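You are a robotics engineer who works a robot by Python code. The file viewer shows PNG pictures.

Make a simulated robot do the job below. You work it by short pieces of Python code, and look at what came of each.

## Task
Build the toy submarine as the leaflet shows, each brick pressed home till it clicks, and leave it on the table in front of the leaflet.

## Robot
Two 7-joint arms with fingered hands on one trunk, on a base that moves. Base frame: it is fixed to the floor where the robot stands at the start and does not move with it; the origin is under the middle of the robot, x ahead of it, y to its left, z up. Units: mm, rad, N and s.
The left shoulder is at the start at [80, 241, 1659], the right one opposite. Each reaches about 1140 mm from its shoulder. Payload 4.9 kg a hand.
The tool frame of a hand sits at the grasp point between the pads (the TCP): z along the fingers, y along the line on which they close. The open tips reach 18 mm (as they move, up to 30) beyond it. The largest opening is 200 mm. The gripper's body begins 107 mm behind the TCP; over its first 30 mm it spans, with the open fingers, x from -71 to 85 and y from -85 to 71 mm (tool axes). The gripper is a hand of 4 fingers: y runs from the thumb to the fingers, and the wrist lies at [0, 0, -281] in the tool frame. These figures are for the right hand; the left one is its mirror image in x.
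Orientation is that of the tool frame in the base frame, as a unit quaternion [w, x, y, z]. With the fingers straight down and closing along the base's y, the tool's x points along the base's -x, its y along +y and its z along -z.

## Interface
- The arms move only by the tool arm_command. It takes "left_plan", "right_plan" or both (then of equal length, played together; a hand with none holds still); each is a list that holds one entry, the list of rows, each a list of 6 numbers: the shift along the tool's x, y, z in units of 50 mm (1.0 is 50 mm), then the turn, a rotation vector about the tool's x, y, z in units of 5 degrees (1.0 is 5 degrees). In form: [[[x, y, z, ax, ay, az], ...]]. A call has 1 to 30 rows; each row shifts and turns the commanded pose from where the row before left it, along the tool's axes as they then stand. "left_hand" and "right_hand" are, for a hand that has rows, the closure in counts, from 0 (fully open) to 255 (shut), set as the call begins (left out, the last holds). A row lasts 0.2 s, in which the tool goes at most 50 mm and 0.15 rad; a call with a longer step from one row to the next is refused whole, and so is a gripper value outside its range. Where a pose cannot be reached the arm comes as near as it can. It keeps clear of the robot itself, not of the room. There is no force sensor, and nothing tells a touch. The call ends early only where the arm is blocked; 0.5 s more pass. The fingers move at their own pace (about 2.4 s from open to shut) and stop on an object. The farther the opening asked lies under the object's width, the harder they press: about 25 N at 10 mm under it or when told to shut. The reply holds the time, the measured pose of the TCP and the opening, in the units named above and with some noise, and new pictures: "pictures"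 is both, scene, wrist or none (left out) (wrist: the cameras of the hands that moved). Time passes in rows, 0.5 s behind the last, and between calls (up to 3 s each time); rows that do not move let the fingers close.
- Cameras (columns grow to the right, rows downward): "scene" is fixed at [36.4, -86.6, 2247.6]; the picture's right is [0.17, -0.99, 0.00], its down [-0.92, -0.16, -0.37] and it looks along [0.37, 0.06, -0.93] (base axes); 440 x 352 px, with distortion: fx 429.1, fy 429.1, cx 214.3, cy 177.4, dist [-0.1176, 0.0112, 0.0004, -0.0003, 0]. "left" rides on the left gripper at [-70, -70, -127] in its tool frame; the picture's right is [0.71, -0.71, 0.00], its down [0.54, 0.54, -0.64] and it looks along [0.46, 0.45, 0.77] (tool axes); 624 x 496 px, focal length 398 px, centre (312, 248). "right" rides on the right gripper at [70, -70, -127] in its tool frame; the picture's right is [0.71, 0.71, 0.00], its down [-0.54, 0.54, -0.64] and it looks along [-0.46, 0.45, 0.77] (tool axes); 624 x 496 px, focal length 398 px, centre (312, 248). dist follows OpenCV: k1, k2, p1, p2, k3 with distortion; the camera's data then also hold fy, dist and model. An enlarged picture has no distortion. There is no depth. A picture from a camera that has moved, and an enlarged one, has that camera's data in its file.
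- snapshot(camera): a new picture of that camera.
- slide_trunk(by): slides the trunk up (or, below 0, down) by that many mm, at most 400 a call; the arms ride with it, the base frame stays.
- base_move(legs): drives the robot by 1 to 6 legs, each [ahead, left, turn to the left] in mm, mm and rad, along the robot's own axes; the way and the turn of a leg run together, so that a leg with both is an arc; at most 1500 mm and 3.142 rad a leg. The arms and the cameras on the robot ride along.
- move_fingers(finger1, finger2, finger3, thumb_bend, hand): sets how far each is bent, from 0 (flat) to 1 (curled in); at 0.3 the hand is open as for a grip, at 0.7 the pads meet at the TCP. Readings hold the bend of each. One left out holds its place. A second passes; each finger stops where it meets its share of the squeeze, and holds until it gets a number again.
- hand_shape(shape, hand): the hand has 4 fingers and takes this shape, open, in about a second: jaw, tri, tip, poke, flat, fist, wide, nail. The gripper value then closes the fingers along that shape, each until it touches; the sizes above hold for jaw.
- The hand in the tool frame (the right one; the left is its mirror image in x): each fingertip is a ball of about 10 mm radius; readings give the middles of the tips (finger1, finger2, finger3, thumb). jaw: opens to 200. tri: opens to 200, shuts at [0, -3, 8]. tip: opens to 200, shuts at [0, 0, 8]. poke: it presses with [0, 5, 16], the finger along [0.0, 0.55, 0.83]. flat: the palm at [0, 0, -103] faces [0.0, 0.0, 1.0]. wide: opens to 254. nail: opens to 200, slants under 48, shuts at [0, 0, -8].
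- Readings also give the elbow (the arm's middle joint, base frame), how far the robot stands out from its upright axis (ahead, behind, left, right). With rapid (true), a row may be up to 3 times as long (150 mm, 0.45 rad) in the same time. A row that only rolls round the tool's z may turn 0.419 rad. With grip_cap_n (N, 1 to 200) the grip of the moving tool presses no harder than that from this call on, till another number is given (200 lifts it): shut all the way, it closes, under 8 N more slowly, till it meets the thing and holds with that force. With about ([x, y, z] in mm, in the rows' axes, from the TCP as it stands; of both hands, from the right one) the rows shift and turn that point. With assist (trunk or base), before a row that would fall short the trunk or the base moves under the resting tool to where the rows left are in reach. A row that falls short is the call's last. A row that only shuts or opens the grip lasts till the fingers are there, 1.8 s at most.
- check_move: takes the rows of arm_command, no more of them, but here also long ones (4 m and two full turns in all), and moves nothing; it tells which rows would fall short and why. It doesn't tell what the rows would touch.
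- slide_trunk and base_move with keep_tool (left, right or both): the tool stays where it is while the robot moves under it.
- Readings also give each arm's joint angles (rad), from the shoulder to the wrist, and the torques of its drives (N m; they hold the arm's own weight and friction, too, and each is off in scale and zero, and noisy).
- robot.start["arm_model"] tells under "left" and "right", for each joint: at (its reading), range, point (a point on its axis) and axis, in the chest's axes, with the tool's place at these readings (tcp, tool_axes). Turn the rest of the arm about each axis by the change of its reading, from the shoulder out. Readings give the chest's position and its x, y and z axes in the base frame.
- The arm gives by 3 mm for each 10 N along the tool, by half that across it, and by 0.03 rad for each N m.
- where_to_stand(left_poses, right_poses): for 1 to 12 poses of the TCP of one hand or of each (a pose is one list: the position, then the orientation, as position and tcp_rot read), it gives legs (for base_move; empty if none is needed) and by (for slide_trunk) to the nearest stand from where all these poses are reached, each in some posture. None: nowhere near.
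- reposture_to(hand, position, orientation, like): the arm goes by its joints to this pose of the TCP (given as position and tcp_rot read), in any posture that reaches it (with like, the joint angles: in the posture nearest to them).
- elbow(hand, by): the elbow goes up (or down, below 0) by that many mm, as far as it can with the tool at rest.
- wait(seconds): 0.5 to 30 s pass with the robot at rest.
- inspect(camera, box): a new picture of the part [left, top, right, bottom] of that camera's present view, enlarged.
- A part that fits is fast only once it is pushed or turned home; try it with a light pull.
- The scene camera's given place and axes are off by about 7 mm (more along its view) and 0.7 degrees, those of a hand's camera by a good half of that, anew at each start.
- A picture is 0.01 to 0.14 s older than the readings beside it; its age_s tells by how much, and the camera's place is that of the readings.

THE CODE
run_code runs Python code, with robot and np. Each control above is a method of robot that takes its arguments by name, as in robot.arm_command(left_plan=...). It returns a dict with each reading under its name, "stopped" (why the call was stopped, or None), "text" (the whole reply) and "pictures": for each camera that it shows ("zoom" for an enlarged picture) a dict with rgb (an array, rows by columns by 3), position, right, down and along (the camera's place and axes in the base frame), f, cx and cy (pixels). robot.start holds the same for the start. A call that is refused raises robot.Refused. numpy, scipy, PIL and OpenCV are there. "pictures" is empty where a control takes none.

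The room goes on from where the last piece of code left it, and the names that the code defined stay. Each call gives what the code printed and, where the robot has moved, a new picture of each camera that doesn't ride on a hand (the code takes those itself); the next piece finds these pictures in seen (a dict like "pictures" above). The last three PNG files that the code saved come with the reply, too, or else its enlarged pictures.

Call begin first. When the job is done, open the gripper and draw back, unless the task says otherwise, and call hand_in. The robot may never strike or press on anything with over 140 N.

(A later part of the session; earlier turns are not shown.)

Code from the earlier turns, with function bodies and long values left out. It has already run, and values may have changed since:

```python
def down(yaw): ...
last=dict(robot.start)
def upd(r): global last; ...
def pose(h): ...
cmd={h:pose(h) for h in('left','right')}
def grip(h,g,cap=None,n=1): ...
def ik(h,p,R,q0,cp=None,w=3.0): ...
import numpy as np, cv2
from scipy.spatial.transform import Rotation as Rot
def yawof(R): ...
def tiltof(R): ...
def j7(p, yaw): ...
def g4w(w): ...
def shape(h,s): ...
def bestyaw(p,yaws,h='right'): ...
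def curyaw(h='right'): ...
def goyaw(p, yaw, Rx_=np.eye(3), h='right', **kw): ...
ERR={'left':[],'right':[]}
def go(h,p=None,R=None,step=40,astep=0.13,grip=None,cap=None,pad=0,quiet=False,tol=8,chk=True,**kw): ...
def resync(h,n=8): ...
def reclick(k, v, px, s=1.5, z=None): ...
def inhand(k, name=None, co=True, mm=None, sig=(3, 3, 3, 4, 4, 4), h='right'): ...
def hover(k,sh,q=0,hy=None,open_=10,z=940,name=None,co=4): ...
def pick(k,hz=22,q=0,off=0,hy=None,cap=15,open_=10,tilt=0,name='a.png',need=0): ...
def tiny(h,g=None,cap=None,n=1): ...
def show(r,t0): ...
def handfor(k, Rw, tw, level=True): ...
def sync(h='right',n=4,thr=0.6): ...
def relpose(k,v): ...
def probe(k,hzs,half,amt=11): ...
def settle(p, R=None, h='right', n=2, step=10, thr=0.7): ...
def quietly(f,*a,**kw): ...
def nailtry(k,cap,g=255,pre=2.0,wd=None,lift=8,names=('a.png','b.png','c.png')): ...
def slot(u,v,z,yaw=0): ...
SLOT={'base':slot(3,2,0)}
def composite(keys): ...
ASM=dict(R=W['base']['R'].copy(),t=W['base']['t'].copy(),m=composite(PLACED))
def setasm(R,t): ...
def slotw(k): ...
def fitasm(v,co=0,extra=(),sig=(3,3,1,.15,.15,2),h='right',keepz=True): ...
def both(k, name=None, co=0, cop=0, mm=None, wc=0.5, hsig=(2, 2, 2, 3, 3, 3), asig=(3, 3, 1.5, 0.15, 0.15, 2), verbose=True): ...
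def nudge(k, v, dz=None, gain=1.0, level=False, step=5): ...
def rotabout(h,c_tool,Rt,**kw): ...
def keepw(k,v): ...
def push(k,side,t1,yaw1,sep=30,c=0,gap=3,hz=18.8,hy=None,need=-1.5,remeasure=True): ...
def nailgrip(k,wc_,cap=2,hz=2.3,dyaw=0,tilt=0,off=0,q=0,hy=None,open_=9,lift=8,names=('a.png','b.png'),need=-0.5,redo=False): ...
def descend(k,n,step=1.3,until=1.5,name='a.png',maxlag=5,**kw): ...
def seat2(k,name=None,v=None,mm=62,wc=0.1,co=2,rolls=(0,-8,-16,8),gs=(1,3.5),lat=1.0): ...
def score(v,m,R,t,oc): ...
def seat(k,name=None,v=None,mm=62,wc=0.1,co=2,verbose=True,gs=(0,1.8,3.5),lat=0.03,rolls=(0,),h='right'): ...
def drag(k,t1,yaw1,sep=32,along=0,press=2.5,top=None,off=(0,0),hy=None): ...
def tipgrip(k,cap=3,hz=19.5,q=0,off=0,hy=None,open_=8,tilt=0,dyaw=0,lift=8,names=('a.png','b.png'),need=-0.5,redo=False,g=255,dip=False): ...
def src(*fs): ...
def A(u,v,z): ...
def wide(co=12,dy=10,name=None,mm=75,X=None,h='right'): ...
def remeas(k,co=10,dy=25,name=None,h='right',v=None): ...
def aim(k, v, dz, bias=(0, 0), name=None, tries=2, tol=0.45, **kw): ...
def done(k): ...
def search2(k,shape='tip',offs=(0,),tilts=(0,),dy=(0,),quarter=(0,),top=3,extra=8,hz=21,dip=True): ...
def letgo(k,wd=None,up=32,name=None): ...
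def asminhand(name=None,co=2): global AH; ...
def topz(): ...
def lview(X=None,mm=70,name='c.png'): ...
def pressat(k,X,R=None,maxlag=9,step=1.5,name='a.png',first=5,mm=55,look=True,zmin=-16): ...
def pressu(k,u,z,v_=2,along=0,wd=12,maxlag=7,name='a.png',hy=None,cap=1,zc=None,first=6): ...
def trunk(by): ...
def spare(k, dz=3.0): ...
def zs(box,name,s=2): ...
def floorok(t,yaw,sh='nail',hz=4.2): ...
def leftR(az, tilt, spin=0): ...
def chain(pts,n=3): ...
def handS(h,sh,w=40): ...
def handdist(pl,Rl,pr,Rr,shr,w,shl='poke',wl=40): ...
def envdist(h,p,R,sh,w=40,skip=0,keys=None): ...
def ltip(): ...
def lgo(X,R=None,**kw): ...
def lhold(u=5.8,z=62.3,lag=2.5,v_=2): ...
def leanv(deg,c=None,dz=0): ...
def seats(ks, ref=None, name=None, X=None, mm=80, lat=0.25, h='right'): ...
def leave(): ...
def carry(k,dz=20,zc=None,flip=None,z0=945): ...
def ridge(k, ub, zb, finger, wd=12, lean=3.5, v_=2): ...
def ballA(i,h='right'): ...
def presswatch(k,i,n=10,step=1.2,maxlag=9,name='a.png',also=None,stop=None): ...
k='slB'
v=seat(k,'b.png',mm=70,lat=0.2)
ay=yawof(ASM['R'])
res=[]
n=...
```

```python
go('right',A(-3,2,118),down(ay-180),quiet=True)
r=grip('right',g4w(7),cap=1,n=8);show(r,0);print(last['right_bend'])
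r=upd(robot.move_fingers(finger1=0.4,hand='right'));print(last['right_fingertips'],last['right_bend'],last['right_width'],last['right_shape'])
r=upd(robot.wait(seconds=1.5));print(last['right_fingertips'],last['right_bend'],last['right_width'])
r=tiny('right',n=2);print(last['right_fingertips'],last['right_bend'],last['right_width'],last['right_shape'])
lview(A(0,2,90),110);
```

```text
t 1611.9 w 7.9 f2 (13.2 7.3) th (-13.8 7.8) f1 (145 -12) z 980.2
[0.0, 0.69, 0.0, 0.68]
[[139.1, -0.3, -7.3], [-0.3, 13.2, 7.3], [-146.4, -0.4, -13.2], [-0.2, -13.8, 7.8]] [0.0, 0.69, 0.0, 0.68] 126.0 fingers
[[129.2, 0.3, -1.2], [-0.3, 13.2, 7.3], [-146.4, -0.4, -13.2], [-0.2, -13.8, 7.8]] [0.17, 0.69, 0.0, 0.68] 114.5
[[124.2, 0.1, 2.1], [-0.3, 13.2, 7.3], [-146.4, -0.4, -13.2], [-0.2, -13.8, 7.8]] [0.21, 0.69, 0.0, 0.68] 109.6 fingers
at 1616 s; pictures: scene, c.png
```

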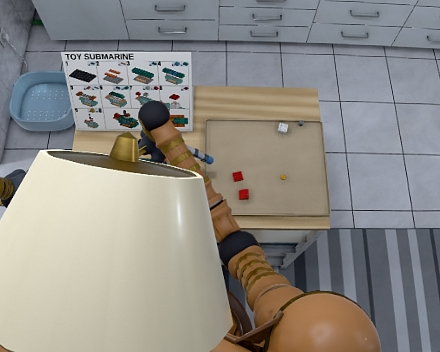

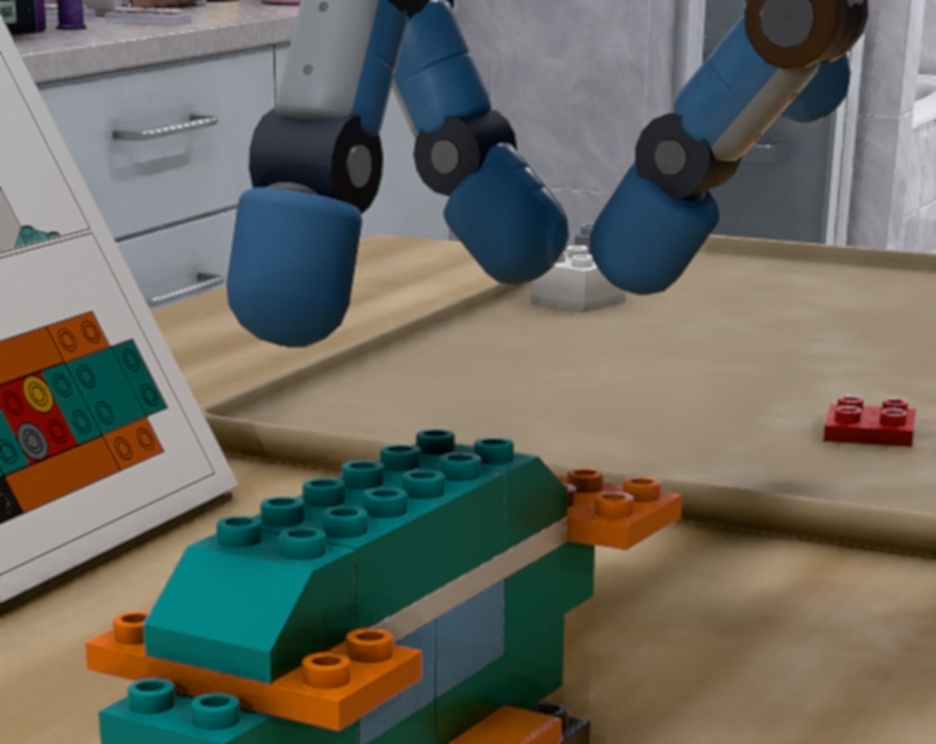

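```python
for i in range(4):
    r=upd(robot.wait(seconds=2));print(last['right_fingertips'],last['right_bend'])
lview(A(0,2,90),110);
```

```text
[[114.0, 0.4, 6.2], [-0.3, 13.2, 7.3], [-146.4, -0.4, -13.2], [-0.2, -13.8, 7.8]] [0.27, 0.69, 0.0, 0.68]
[[112.8, 0.1, 7.2], [-0.3, 13.2, 7.3], [-146.4, -0.4, -13.2], [-0.2, -13.8, 7.8]] [0.28, 0.69, 0.0, 0.68]
[[112.8, 0.1, 7.2], [-0.3, 13.2, 7.3], [-146.4, -0.4, -13.2], [-0.2, -13.8, 7.8]] [0.28, 0.69, 0.0, 0.68]
[[112.8, 0.1, 7.2], [-0.3, 13.2, 7.3], [-146.4, -0.4, -13.2], [-0.2, -13.8, 7.8]] [0.28, 0.69, 0.0, 0.68]
at 1624 s; pictures: scene, c.png
```

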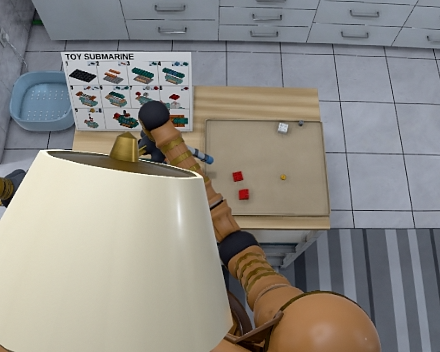

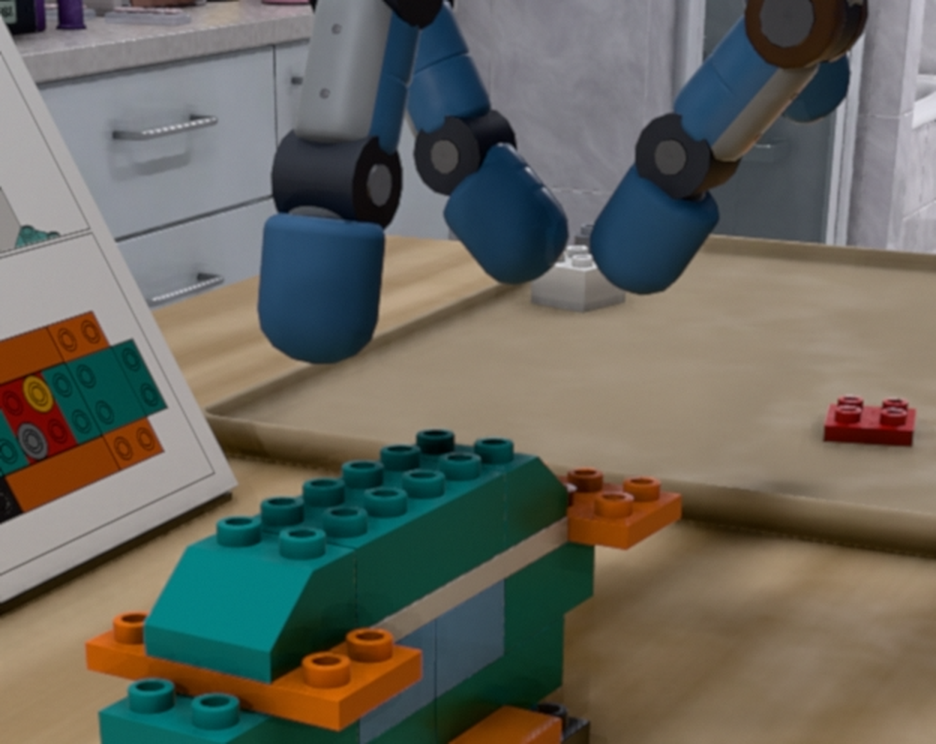

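```python
r=tiny('right',cap=15,n=1);print(last['right_fingertips'],last['right_bend'])
r=upd(robot.move_fingers(finger1=0.335,hand='right'));print(last['right_fingertips'],last['right_bend'])
for i in range(2):
    r=upd(robot.wait(seconds=1.5));print(last['right_fingertips'],last['right_bend'])
```

```text
[[112.8, 0.1, 7.2], [-0.3, 13.2, 7.3], [-146.4, -0.4, -13.2], [-0.2, -13.8, 7.8]] [0.28, 0.69, 0.0, 0.68]
[[103.3, -0.2, 8.1], [-0.3, 13.2, 7.3], [-146.4, -0.4, -13.2], [-0.2, -13.8, 7.8]] [0.33, 0.69, 0.0, 0.68]
[[103.2, -0.6, 7.6], [-0.3, 13.2, 7.3], [-146.4, -0.4, -13.2], [-0.2, -13.8, 7.8]] [0.33, 0.69, 0.0, 0.68]
[[103.2, -0.6, 7.6], [-0.3, 13.2, 7.3], [-146.4, -0.4, -13.2], [-0.2, -13.8, 7.8]] [0.33, 0.69, 0.0, 0.68]
at 1628 s; pictures: scene
```

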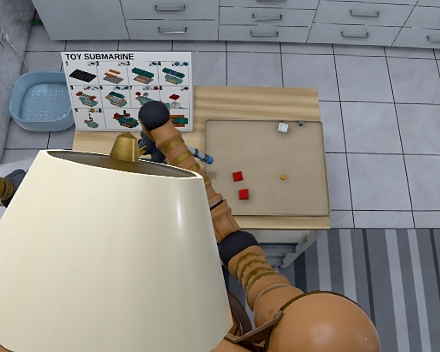

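```python
r=upd(robot.move_fingers(finger1=0.41,hand='right'));r=upd(robot.wait(seconds=1));print(last['right_fingertips'])
R=down(ay-180);p=A(-0.17,2,80.3+8);settle(p+[0,0,10],R);print(ballA(0),ballA(1),ballA(3))
go('right',p+[0,0,4],quiet=True)
for j in range(9):
    go('right',cmd['right'][0]-[0,0,1.5],quiet=True,pad=1,tol=30);lag=pose('right')[0][2]-cmd['right'][0][2];f=np.array(last['right_fingertips'])
    print('lag %.1f'%lag,ballA(0),ballA(1),ballA(3),'f',f[0,[0,2]],f[1,1:],f[3,1:],'rot',ERR['right'][-1][3:].round(2))
    if lag>9:break
lview(A(2,2,70),85)
go('right',cmd['right'][0]+[0,0,35],step=48,quiet=True,tol=30);print(last['right_fingertips']);wide(co=5,dy=3,X=A(1.5,2,55));
```

```text
[[82.7, 0.7, 7.6], [-0.3, 13.2, 7.3], [-146.4, -0.4, -13.2], [-0.2, -13.8, 7.8]]
[ 5.04  1.91 90.8 ] [-0.15  1.13 91.06] [-0.14  2.82 90.44]
lag -0.1 [ 5.01  1.84 83.2 ] [-0.18  1.06 83.46] [-0.17  2.75 82.84] f [82.7  7.6] [13.2  7.3] [-13.8   7.8] rot [ 0.09 -0.24 -0.07]
lag 1.4 [ 4.96  1.89 82.4 ] [-0.19  1.08 83.46] [-0.18  2.76 82.84] f [82.1  8.4] [13.2  7.3] [-13.8   7.8] rot [ 0.09 -0.24 -0.07]
lag 1.0 [ 4.85  1.89 80.73] [-0.3   1.08 81.56] [-0.3   2.76 80.94] f [82.1  8.4] [13.2  7.3] [-13.8   7.8] rot [ 0.26 -0.23 -0.07]
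lag 2.3 [ 4.86  1.87 81.73] [-0.29  1.05 81.36] [-0.28  2.74 80.74] f [82.   7.2] [13.2  7.3] [-13.8   7.8] rot [ 0.26 -0.23 -0.07]
lag 3.7 [ 4.84  1.84 80.76] [-0.3   1.06 81.32] [-0.32  2.7  80.48] f [81.9  8.4] [13.2  7.3] [-13.    7.9] rot [ 0.51 -0.46 -0.07]
lag 5.0 [ 4.96  1.86 81.65] [-0.2   1.06 81.1 ] [-0.19  2.72 81.  ] f [82.4  7.2] [13.2  7.3] [-13.4   7.2] rot [ 0.43 -0.38  0.09]
lag 6.4 [ 4.92  1.91 79.79] [-0.22  1.07 80.96] [-0.21  2.73 80.94] f [81.9  9.2] [13.2  7.3] [-13.4   7.2] rot [ 0.58 -0.21 -0.07]
lag 7.7 [ 4.86  1.93 79.68] [-0.15  1.19 80.48] [-0.19  2.72 80.72] f [80.8  9.2] [11.1  7.6] [-13.4   7.2] rot [ 0.66 -0.29 -0.07]
lag 9.4 [ 5.02  1.89 82.3 ] [-0.17  1.21 81.55] [-0.19  2.7  80.23] f [82.8  6.7] [11.1  6.7] [-12.8   7.9] rot [ 0.58 -0.21  0.09]
[[83.4, 1.0, 8.4], [0.1, 13.9, 8.6], [-146.4, -0.4, -13.2], [-0.4, -13.2, 8.2]]
asm [535.88 255.53 861.38] 95.97 [-0.07  0.4 ] 1296 0.088 sc 0.93
at 1640 s; pictures: scene, c.png
```

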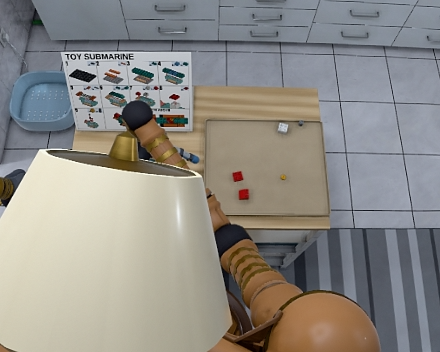

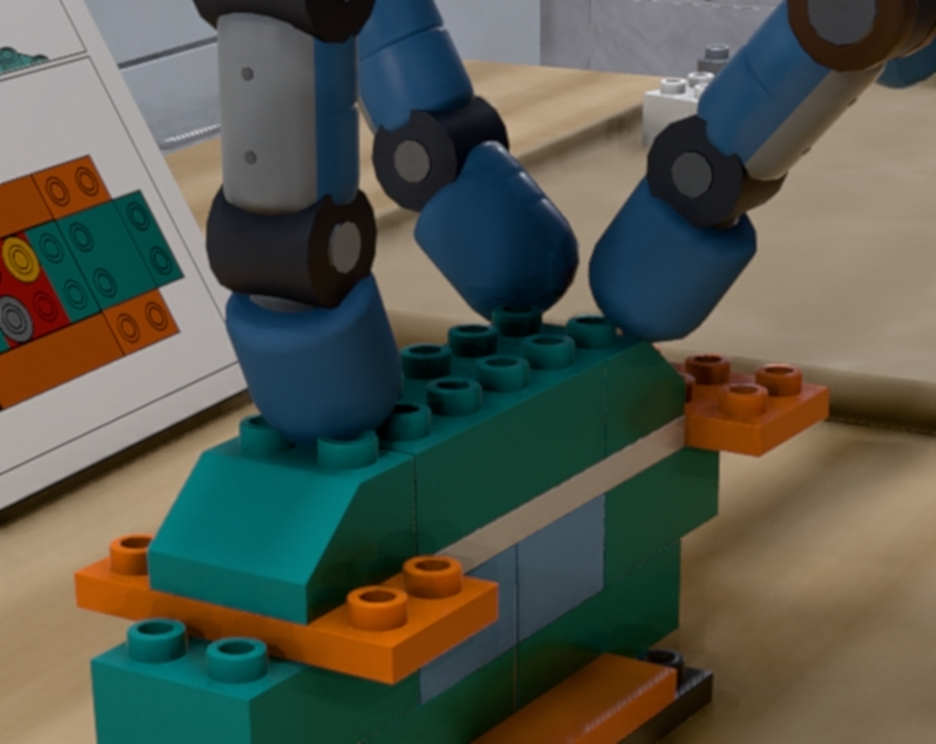

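```python
leave();upd(robot.hand_shape(shape='tip',hand='right'));print(last['right_shape'])
tipgrip('slR',cap=3,hz=22,off=-2,open_=7,dip=True,need=1.5);print(curyaw())
```

```text
tip
slR [ 514.03 -114.68  866.55] yaw 102.97 tilt [ 0.01 -0.01] 151 0.045 [0.13 0.08 0.24]
  clear: [('rim0', 4.3, (128, 0)), ('redpl', 8.8, (0, 40)), ('rim3', 16.4, (0, -40)), ('grayB', 24.8, (128, 0))]
before [ 2.61 -0.68 22.55]
  t 0.0 w 41.3 f2 (30.4 8.5) th (-29.0 8.7) f1 (140 -8) z 889.2
  t 1.6 w 27.9 f2 (24.1 8.2) th (-24.2 7.3) f1 (138 -6) z 888.9
  t 2.3 w 27.9 f2 (24.1 8.2) th (-24.2 7.3) f1 (138 -6) z 888.9
  t 3.0 w 27.9 f2 (24.1 8.2) th (-24.2 7.3) f1 (138 -6) z 888.9
closed [ 2.88 -0.33 22.31] [0.13 0.17]
  t 4.2 w 27.7 f2 (24.1 8.2) th (-24.2 7.3) f1 (138 -6) z 898.6
in hand slR [ 2.94 -0.39 22.36] rel yaw 179.74 tilt(world) [0.11 0.38] z 875.1 {'n': 179, 'med': 0.048, 'sd': array([0.24, 0.11, 0.27, 0.28, 0.4 , 0.22])}
  t 5.7 w 27.7 f2 (24.1 8.2) th (-24.2 7.3) f1 (138 -6) z 898.5
in hand slR [ 2.94 -0.39 22.37] rel yaw 179.74 tilt(world) [0.09 0.38] z 875.0 {'n': 179, 'med': 0.043, 'sd': array([0.24, 0.11, 0.26, 0.28, 0.4 , 0.22])}
-77.02675362910395
at 1654 s; pictures: scene, a.png, b.png
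```

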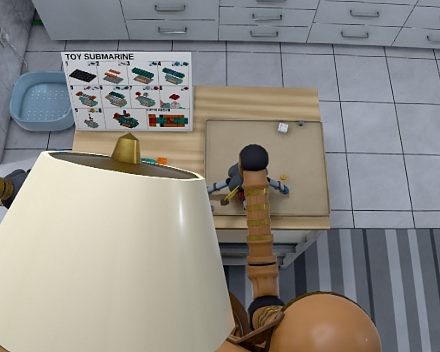

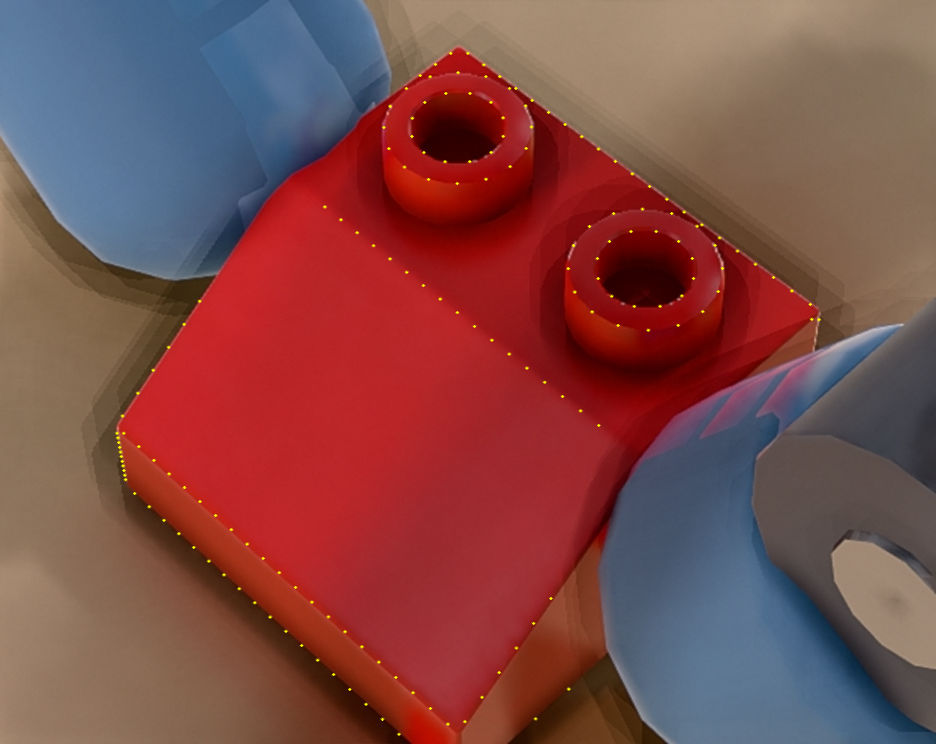

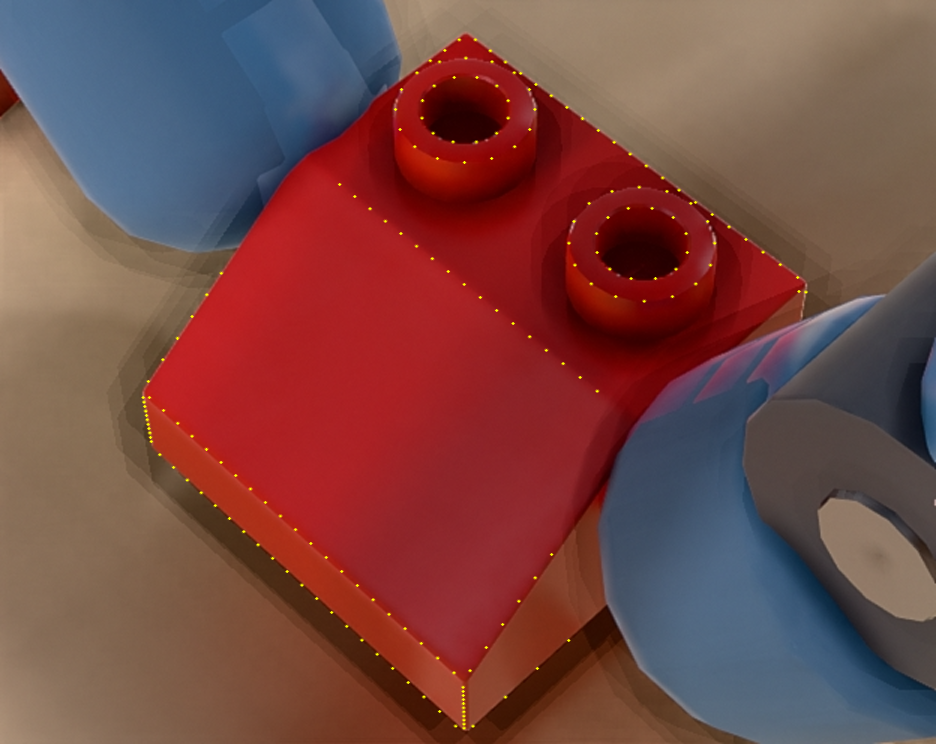

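```python
k='slR';SLOT[k]=slot(-2,2,51.2,0)
carry(k,dz=28);spare(k)
v=both(k,co=4,cop=2,mm=75)
v=aim(k,v,14,(-1.5,0),tol=0.8);spare(k,3.5);v=aim(k,v,8.5,(-0.8,0),'a.png',tries=2)
lview(A(2,2,65),90);print(ballA(0))
```

```text
hy -83.76749513386989 [('slA', -1.2), ('oplB', 4.0), ('slB', 10.8)] [-0.476, 0.461, -0.326, 1.428, 0.159, -1.869, 0.716]
spare [(-2.3, 'slA'), (110.7, 'oplB')] [137.6, -0.3, -5.9] [-131.8, 0.3, -3.3]
z 962.7/962.6 e [-0.94  0.81 27.98] yaw 0.39 tilt [ 0.41 -0.02] | hand [ 2.74 -0.31 22.7 ] 176 0.063 | asm [536.41 255.82 861.16] 95.98 [-0.15  0.25] 691 0.092
z 948.7/950.0 e [-1.41  0.61 14.37] yaw 0.27 tilt [ 0.3  -0.37] | hand [ 2.98 -0.31 22.41] 175 0.058 | asm [537.09 255.85 861.3 ] 95.98 [-0.13  0.27] 519 0.083
spare [(-1.8, 'slA'), (110.9, 'oplB')] [137.6, -0.3, -5.9] [-131.8, 0.3, -3.3]
z 942.8/943.6 e [-0.52 -0.14  8.71] yaw -0.07 tilt [ 0.24 -0.17] | hand [ 2.95 -0.28 22.46] 177 0.061 | asm [537.03 255.56 861.11] 95.94 [-0.08  0.37] 500 0.098
[ 6.41  1.93 88.24]
at 1662 s; pictures: scene, a.png, c.png
```

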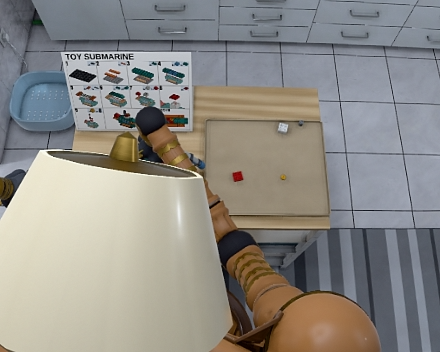

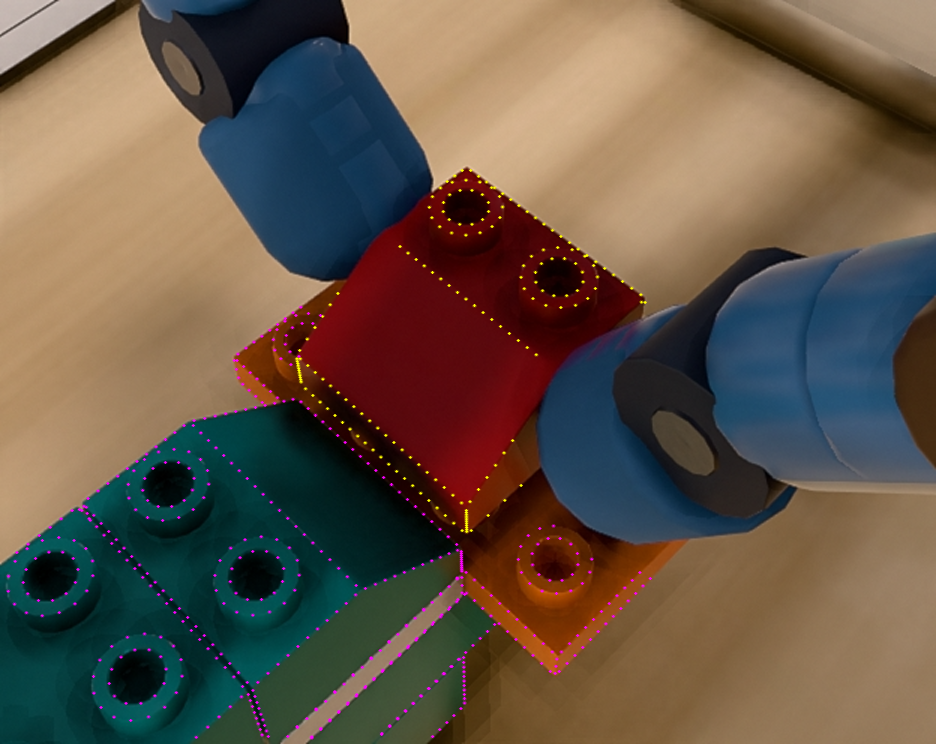

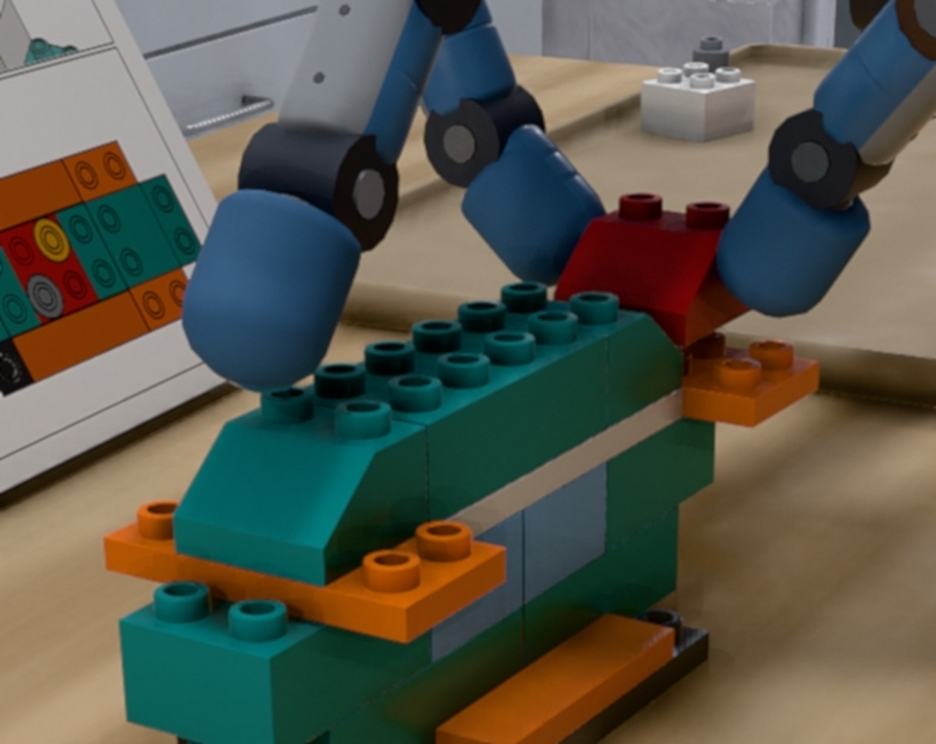

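```python
v=aim(k,v,5.7,(-0.3,0),tries=2);sync(n=3)
v=descend(k,4,step=1.0,until=3.95,maxlag=1.6)
assert abs(v['e'][:2]).max()<0.8 and v['e'][2]<4.4
v=letgo(k,up=36,name='b.png');lview(A(-1,2,55),50);
```

```text
z 939.8/941.0 e [ 0.46 -0.48  6.  ] yaw -0.14 tilt [ 0.25 -0.5 ] | hand [ 3.13 -0.45 22.25] 176 0.053 | asm [537.22 255.26 861.28] 95.97 [-0.09  0.34] 500 0.094
z 939.5/940.5 e [-0.3   0.01  5.77] yaw 0.03 tilt [-0.03 -0.4 ] | hand [ 2.93 -0.22 22.53] 175 0.061 | asm [536.27 255.85 860.9 ] 95.96 [-0.05  0.3 ] 504 0.095
sync [ 0. -0.  1. -0.  0.  0.]
z 939.5/938.5 e [-0.71 -0.18  4.3 ] yaw 0.07 tilt [-0.36 -1.39] | hand [ 3.18  0.   22.36] 174 0.045 | asm [537.04 255.59 860.98] 95.96 [-0.05  0.31] 507 0.091
z 938.5/939.4 e [0.56 0.45 4.14] yaw 0.13 tilt [ 0.55 -1.83] | hand [ 3.56 -0.63 21.86] 177 0.063 | asm [536.84 255.02 861.92] 96.02 [-0.06  0.41] 503 0.098
z 937.5/939.0 e [0.61 0.38 3.94] yaw 0.30 tilt [ 0.48 -1.84] | hand [ 3.53 -0.65 21.81] 173 0.053 | asm [536.91 254.66 861.82] 96.11 [0.04 0.41] 502 0.088
  t 1667.1 w 42.5 f2 (31.1 9.3) th (-32.6 8.1) f1 (146 -13) z 937.6
slR z 973.5/973.4 e [0.32 0.22 3.84] yaw 0.22 tilt [ 0.34 -1.6 ] 178 0.053 sc 0.94 | asm [537.14 254.54 861.22] 96.17 [-0.06  0.38] 594 0.082
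at 1669 s; pictures: scene, a.png, b.png, c.png
```

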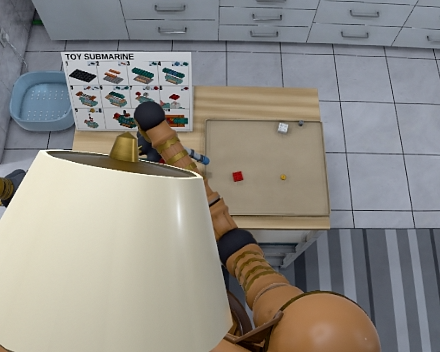

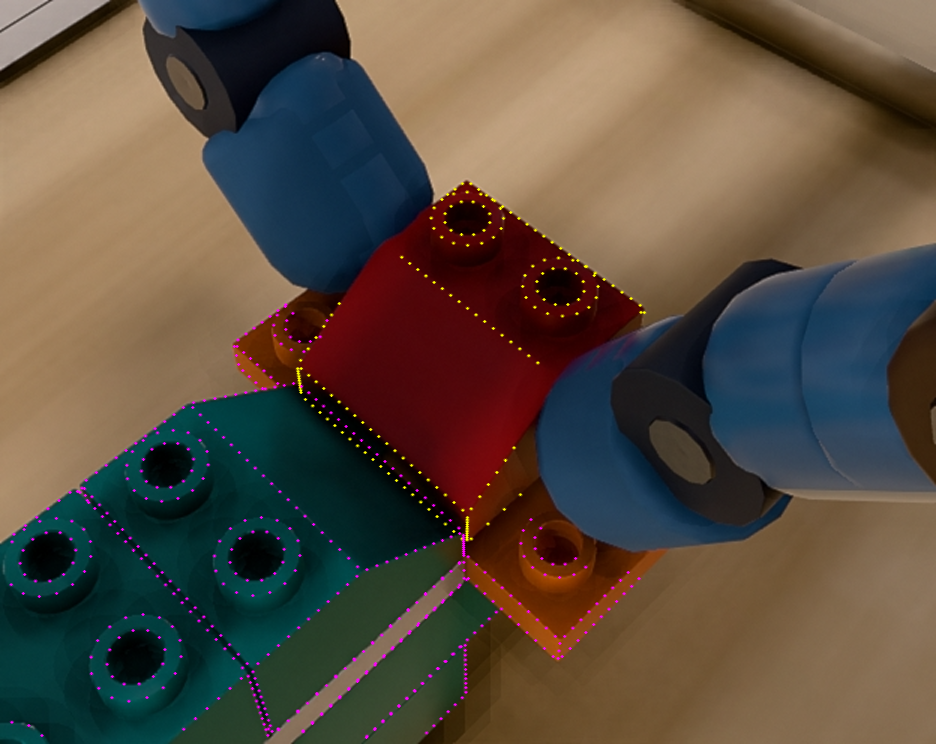

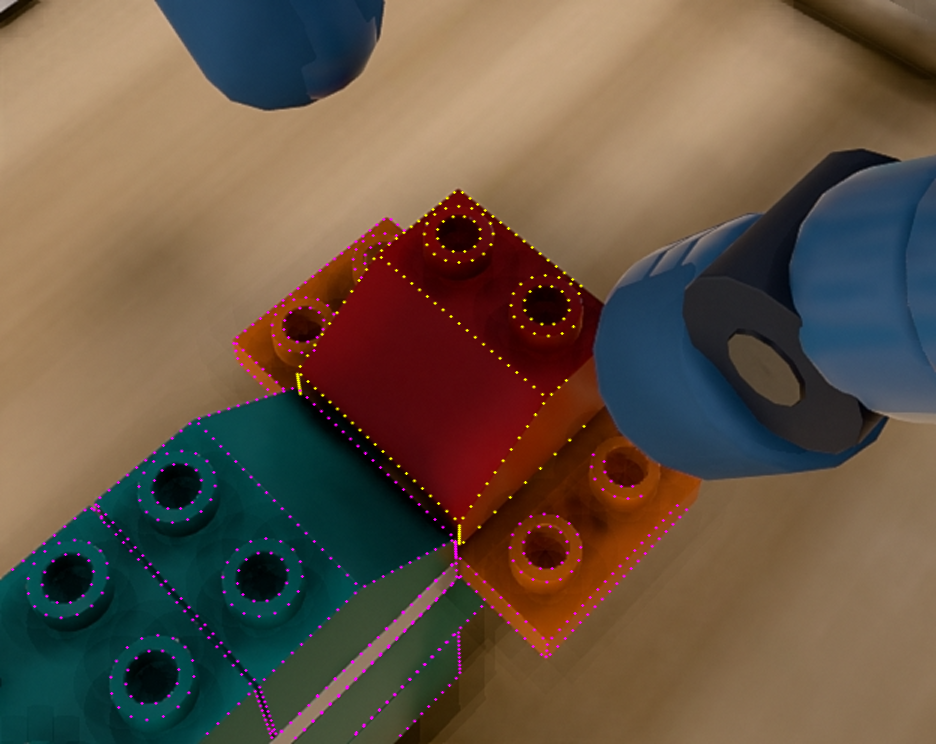

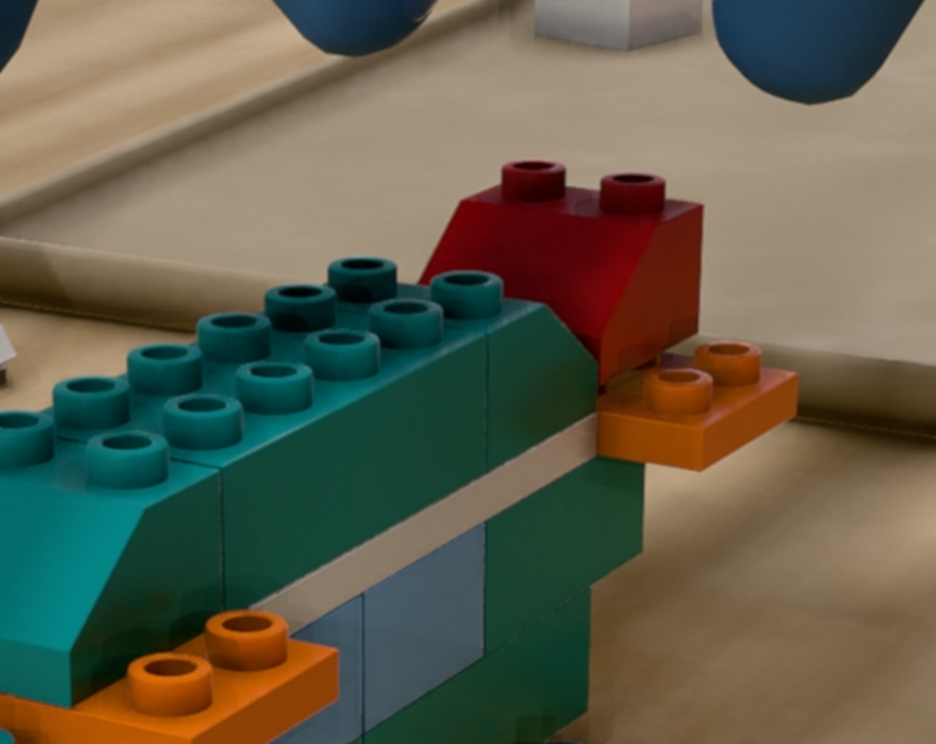

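```python
ay=yawof(ASM['R'])
r=grip('right',g4w(7),cap=1,n=8);r=grip('right',g4w(7),cap=1,n=3);show(r,0)
tiny('right',cap=15,n=1);upd(robot.move_fingers(finger1=0.335,hand='right'));upd(robot.wait(seconds=2));print(last['right_fingertips'])
R=Rot.from_rotvec(ASM['R'][:,1]*np.radians(-1.5)).as_matrix()@down(ay-180);p=A(-1.45,2,79.9)-R@[0,0,8]
settle(p+[0,0,8],R);v=seat(k,lat=0.4,mm=70,gs=(3.5,));print(ballA(0),ballA(1),ballA(3))
b=(ballA(1)+ballA(3))/2;go('right',cmd['right'][0]+ASM['R']@np.array([(-1.45-b[0])*16,(2-b[1])*16,82.5-b[2]]),quiet=True,pad=1);print(ballA(0),ballA(1),ballA(3))
stop=lambda o,R:np.abs(tiltof(R)).max()>3 or o['oplB'][1][1]<-3 or o['slR'][0][2]<0.15
presswatch(k,1,n=6,step=1.2,maxlag=7,also='oplB',stop=stop);print(ballA(0),ballA(1),ballA(3))
```

```text
t 1672.9 w 9.5 f2 (12.8 8.2) th (-14.0 7.9) f1 (138 -6) z 973.1
[[101.4, -0.5, 8.1], [1.3, 13.2, 8.6], [-146.0, -0.4, -13.5], [-1.0, -12.6, 7.8]]
slR z 957.0/957.1 e [0.03 0.14 3.42] yaw -0.11 tilt [ 0.67 -0.56] 73 0.067 sc 1.00 | asm [537.23 255.04 862.15] 96.18 [-0.13  0.37] 604 0.093
[ 4.82  2.05 90.51] [-1.43  1.19 87.38] [-1.58  2.8  88.23]
[ 4.86  2.06 85.35] [-1.39  1.21 82.1 ] [-1.54  2.82 82.91]
lag -0.5 ball [-1.28  1.22 80.3 ] | slR [0.02 0.18 3.43] [ 0.23 -0.74] oplB [ 0.07 -0.01 -0.47] [-0.06 -1.28] | asm [537.  254.5] [-0.2   0.43]
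lag 0.6 ball [-1.3  1.2 80.2] | slR [0.04 0.18 3.45] [-0.2  -0.96] oplB [ 0.11  0.01 -0.4 ] [-0.03 -1.28] | asm [537.8 253.7] [0.18 0.45]
lag 2.0 ball [-1.29  1.2  80.43] | slR [0.03 0.16 3.3 ] [-0.43 -1.01] oplB [ 0.13  0.   -0.38] [ 0.01 -1.25] | asm [537.3 254.6] [-0.06  0.45]
lag 2.5 ball [-1.25  1.18 79.74] | slR [0.03 0.14 3.21] [-0.75 -1.08] oplB [ 0.06 -0.02 -0.58] [ 0.01 -1.26] | asm [536.9 254. ] [0.03 0.48]
lag 1.8 ball [-1.21  1.29 78.25] | slR [0.07 0.14 3.23] [-1.06 -0.96] oplB [ 0.05 -0.   -0.56] [-0.04 -1.46] | asm [536.6 253.6] [0.19 0.46]
lag 3.0 ball [-1.19  1.29 78.23] | slR [0.13 0.09 3.08] [-0.78 -1.24] oplB [ 0.13 -0.02 -0.64] [ 0.11 -1.51] | asm [536.6 253.4] [0.08 0.42]
[ 5.19  1.9  82.62] [-1.19  1.29 78.23] [-1.23  2.79 78.03]
at 1682 s; pictures: scene, a.png
```

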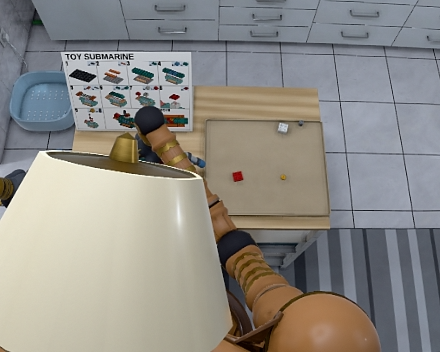

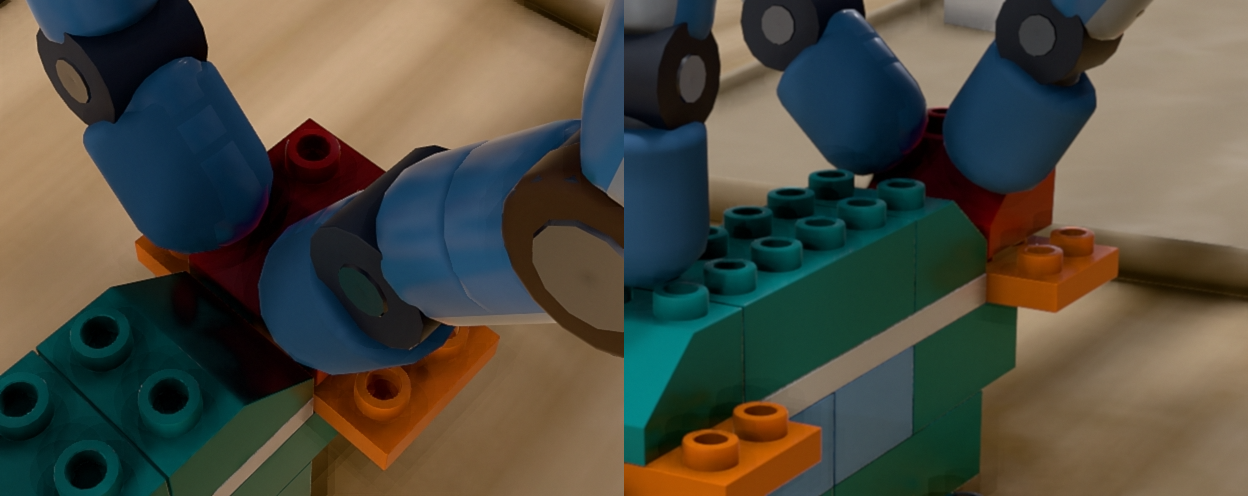

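```python
presswatch(k,1,n=5,step=1.3,maxlag=8,also='oplB',stop=stop);print(ballA(0),ballA(1),ballA(3),last['right_fingertips'],ERR['right'][-1])
```

```text
lag 2.9 ball [-1.23  1.26 77.85] | slR [0.03 0.18 2.91] [-1.51 -1.2 ] oplB [ 0.07  0.02 -0.53] [-0.12 -1.61] | asm [535.5 254.3] [-0.15  0.41]
lag 5.8 ball [-1.18  1.26 79.47] | slR [0.11 0.08 2.84] [-2.03 -1.45] oplB [ 0.08 -0.02 -0.73] [-0.13 -1.83] | asm [535.5 253.3] [-0.28  0.39]
lag 5.5 ball [-1.19  1.13 77.9 ] | slR [0.08 0.09 2.84] [-1.92 -1.36] oplB [ 0.06 -0.02 -0.65] [-0.14 -1.72] | asm [536.2 253.8] [-0.21  0.4 ]
lag 6.4 ball [-1.16  1.16 77.51] | slR [0.03 0.09 2.85] [-2.15 -0.69] oplB [ 0.04  0.   -0.59] [-0.36 -1.86] | asm [536.4 253.5] [-0.13  0.43]
lag 5.8 ball [-1.18  1.18 75.62] | slR [0.01 0.02 2.64] [-2.05 -0.33] oplB [ 0.08 -0.03 -1.04] [ 0.29 -1.89] | asm [536.2 253. ] [-0.19  0.39]
[ 5.2   1.88 81.21] [-1.18  1.18 75.62] [-1.18  2.71 74.3 ] [[103.0, -1.3, 7.6], [1.1, 12.6, 7.2], [-146.0, -0.4, -13.5], [0.3, -11.9, 8.4]] [ 0.91  1.19  5.81  1.91  0.02 -0.17]
at 1685 s; pictures: scene, a.png
```

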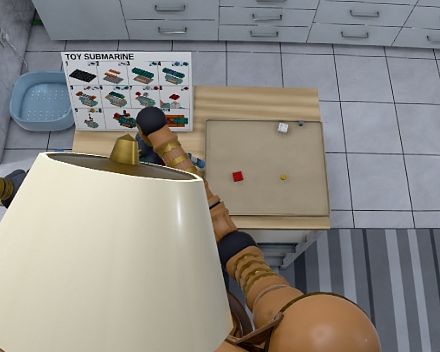

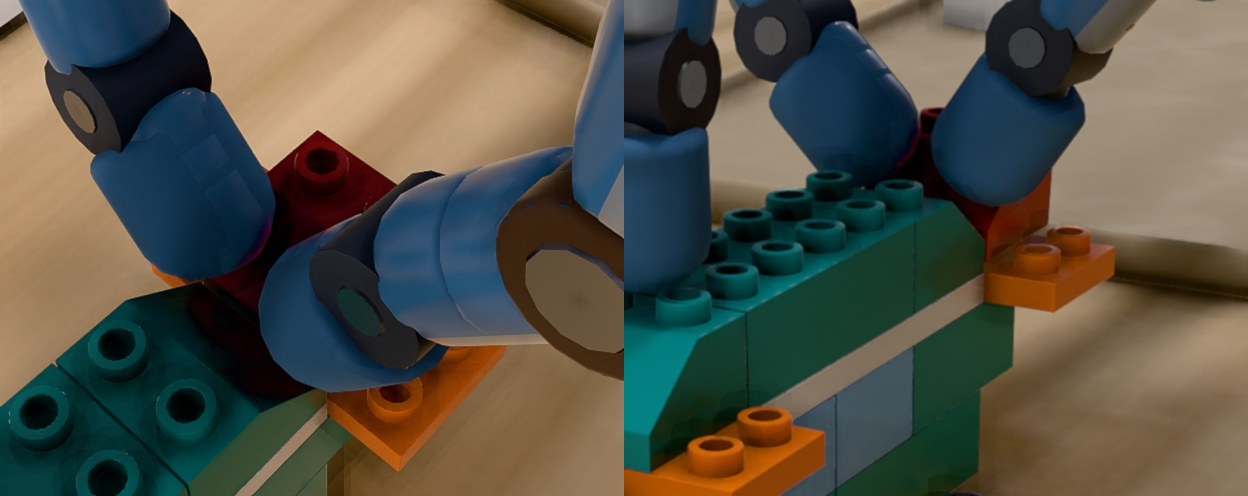

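```python
stop=lambda o,R:np.abs(tiltof(R)).max()>3 or o['oplB'][1][1]<-3.6 or o['slR'][0][2]-o['oplB'][0][2]<0.25
p,R=cmd['right'];leanv(-1.0,p+R@[0,0,8])
presswatch(k,1,n=5,step=1.2,maxlag=10,also='oplB',stop=stop);print(ballA(0),ballA(1),ballA(3),last['right_fingertips'],ERR['right'][-1],last['right_joint torques'])
```

```text
lag 6.9 ball [-1.1   1.23 75.65] | slR [-0.01  0.06  1.99] [-4.29  1.97] oplB [ 0.05  0.01 -0.89] [-0.01 -1.95] | asm [535.2 254. ] [-0.2   0.45]
lag 7.9 ball [-1.1   1.34 75.4 ] | slR [0.03 0.02 1.92] [-4.91  1.5 ] oplB [ 0.04  0.02 -0.87] [ 0.1  -1.81] | asm [535.4 254.1] [-0.17  0.35]
lag 8.6 ball [-1.05  1.29 74.87] | slR [-0.03  0.02  1.73] [-4.62  1.1 ] oplB [ 0.04  0.01 -0.79] [-0.09 -1.87] | asm [535.9 253.1] [-0.2   0.36]
lag 9.4 ball [-1.09  1.32 74.5 ] | slR [-0.02  0.06  1.71] [-4.61  1.08] oplB [ 0.03  0.03 -0.88] [ 0.14 -1.78] | asm [536.3 253.7] [-0.17  0.39]
lag 9.0 ball [-1.08  1.3  72.92] | slR [-0.03  0.01  1.59] [-4.69  0.54] oplB [ 0.04  0.02 -0.81] [-0.03 -1.8 ] | asm [536.9 253.4] [-0.14  0.24]
[ 5.14  1.9  80.86] [-1.08  1.3  72.92] [-1.14  2.71 71.52] [[101.4, -1.7, 7.8], [1.9, 10.7, 7.2], [-146.0, -0.4, -13.5], [0.3, -11.9, 8.4]] [ 1.69  2.23  9.01  2.45  0.06 -0.09] [2.41, 14.83, 1.11, 1.97, -1.93, -0.94, -0.01]
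at 1688 s; pictures: scene, a.png
```

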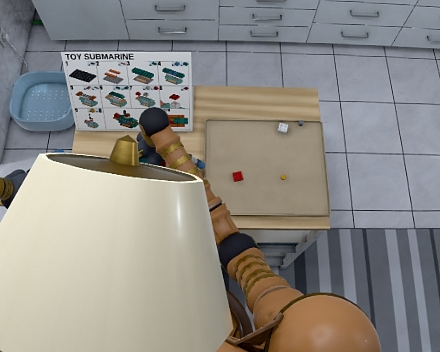

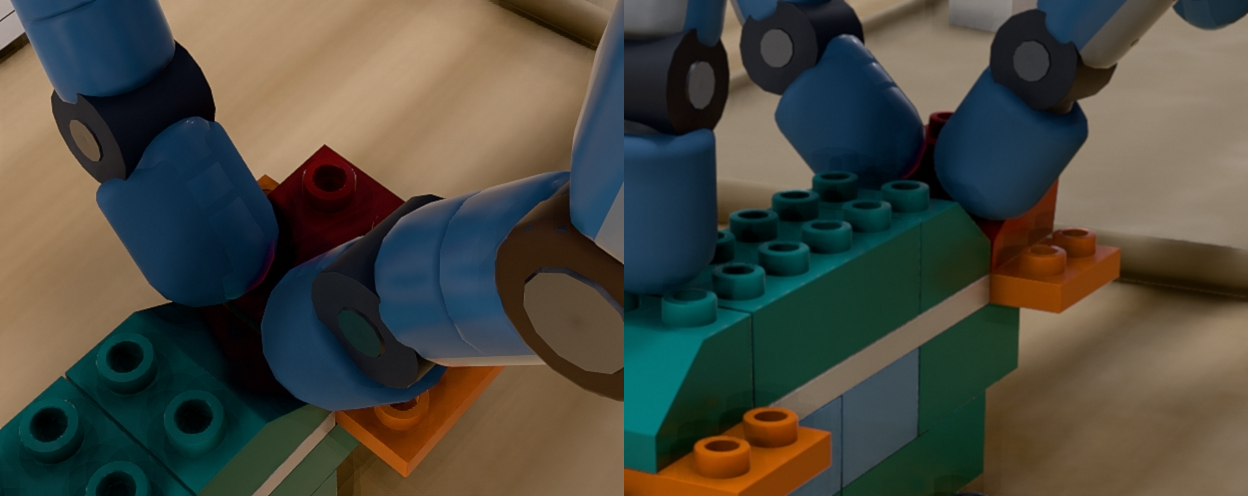

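```python
go('right',cmd['right'][0]+[0,0,42],down(ay-180),step=48,quiet=True,tol=30);print(last['right_fingertips'])
done(k)
go('right',A(-3.2,2,104),quiet=True,pad=1)
wide(co=5,dy=3,X=A(0,2,55))
v=seats(['slR','oplB','slB','t23a'],ref=['base','tileA','tileB','t24b','blueA','wpl','slB'],name='a.png',X=A(-0.5,2,52),mm=65,lat=0.3)
lview(A(-1,2,55),45);
```

```text
[[99.6, -0.8, 9.1], [0.0, 12.8, 8.5], [-146.0, -0.4, -13.5], [0.1, -13.0, 7.6]]
asm [535.46 249.01 860.65] 98.37 [-0.04  0.3 ] 1088 0.107 sc 0.92
ref [535.41 248.7  860.92] 98.46 [0.07 0.3 ] 566 0.074
   slR e [0.17 0.09 1.91] yaw 0.28 tilt [-4.96 -0.92] 168 0.063 [0.26 0.35 0.27]
  oplB e [-0.    0.02 -0.19] yaw 0.17 tilt [-0.2  -1.37] 216 0.045 [0.24 0.3  0.22]
   slB e [-0.03 -0.05 -0.15] yaw -0.02 tilt [ 0.01 -0.01] 201 0.058 [0.26 0.18 0.2 ]
  t23a e [ 0.04  0.05 -1.55] yaw 0.18 tilt [ 1.18 -0.17] 56 0.027 [1.17 0.55 0.35]
at 1690 s; pictures: scene, a.png, c.png
```

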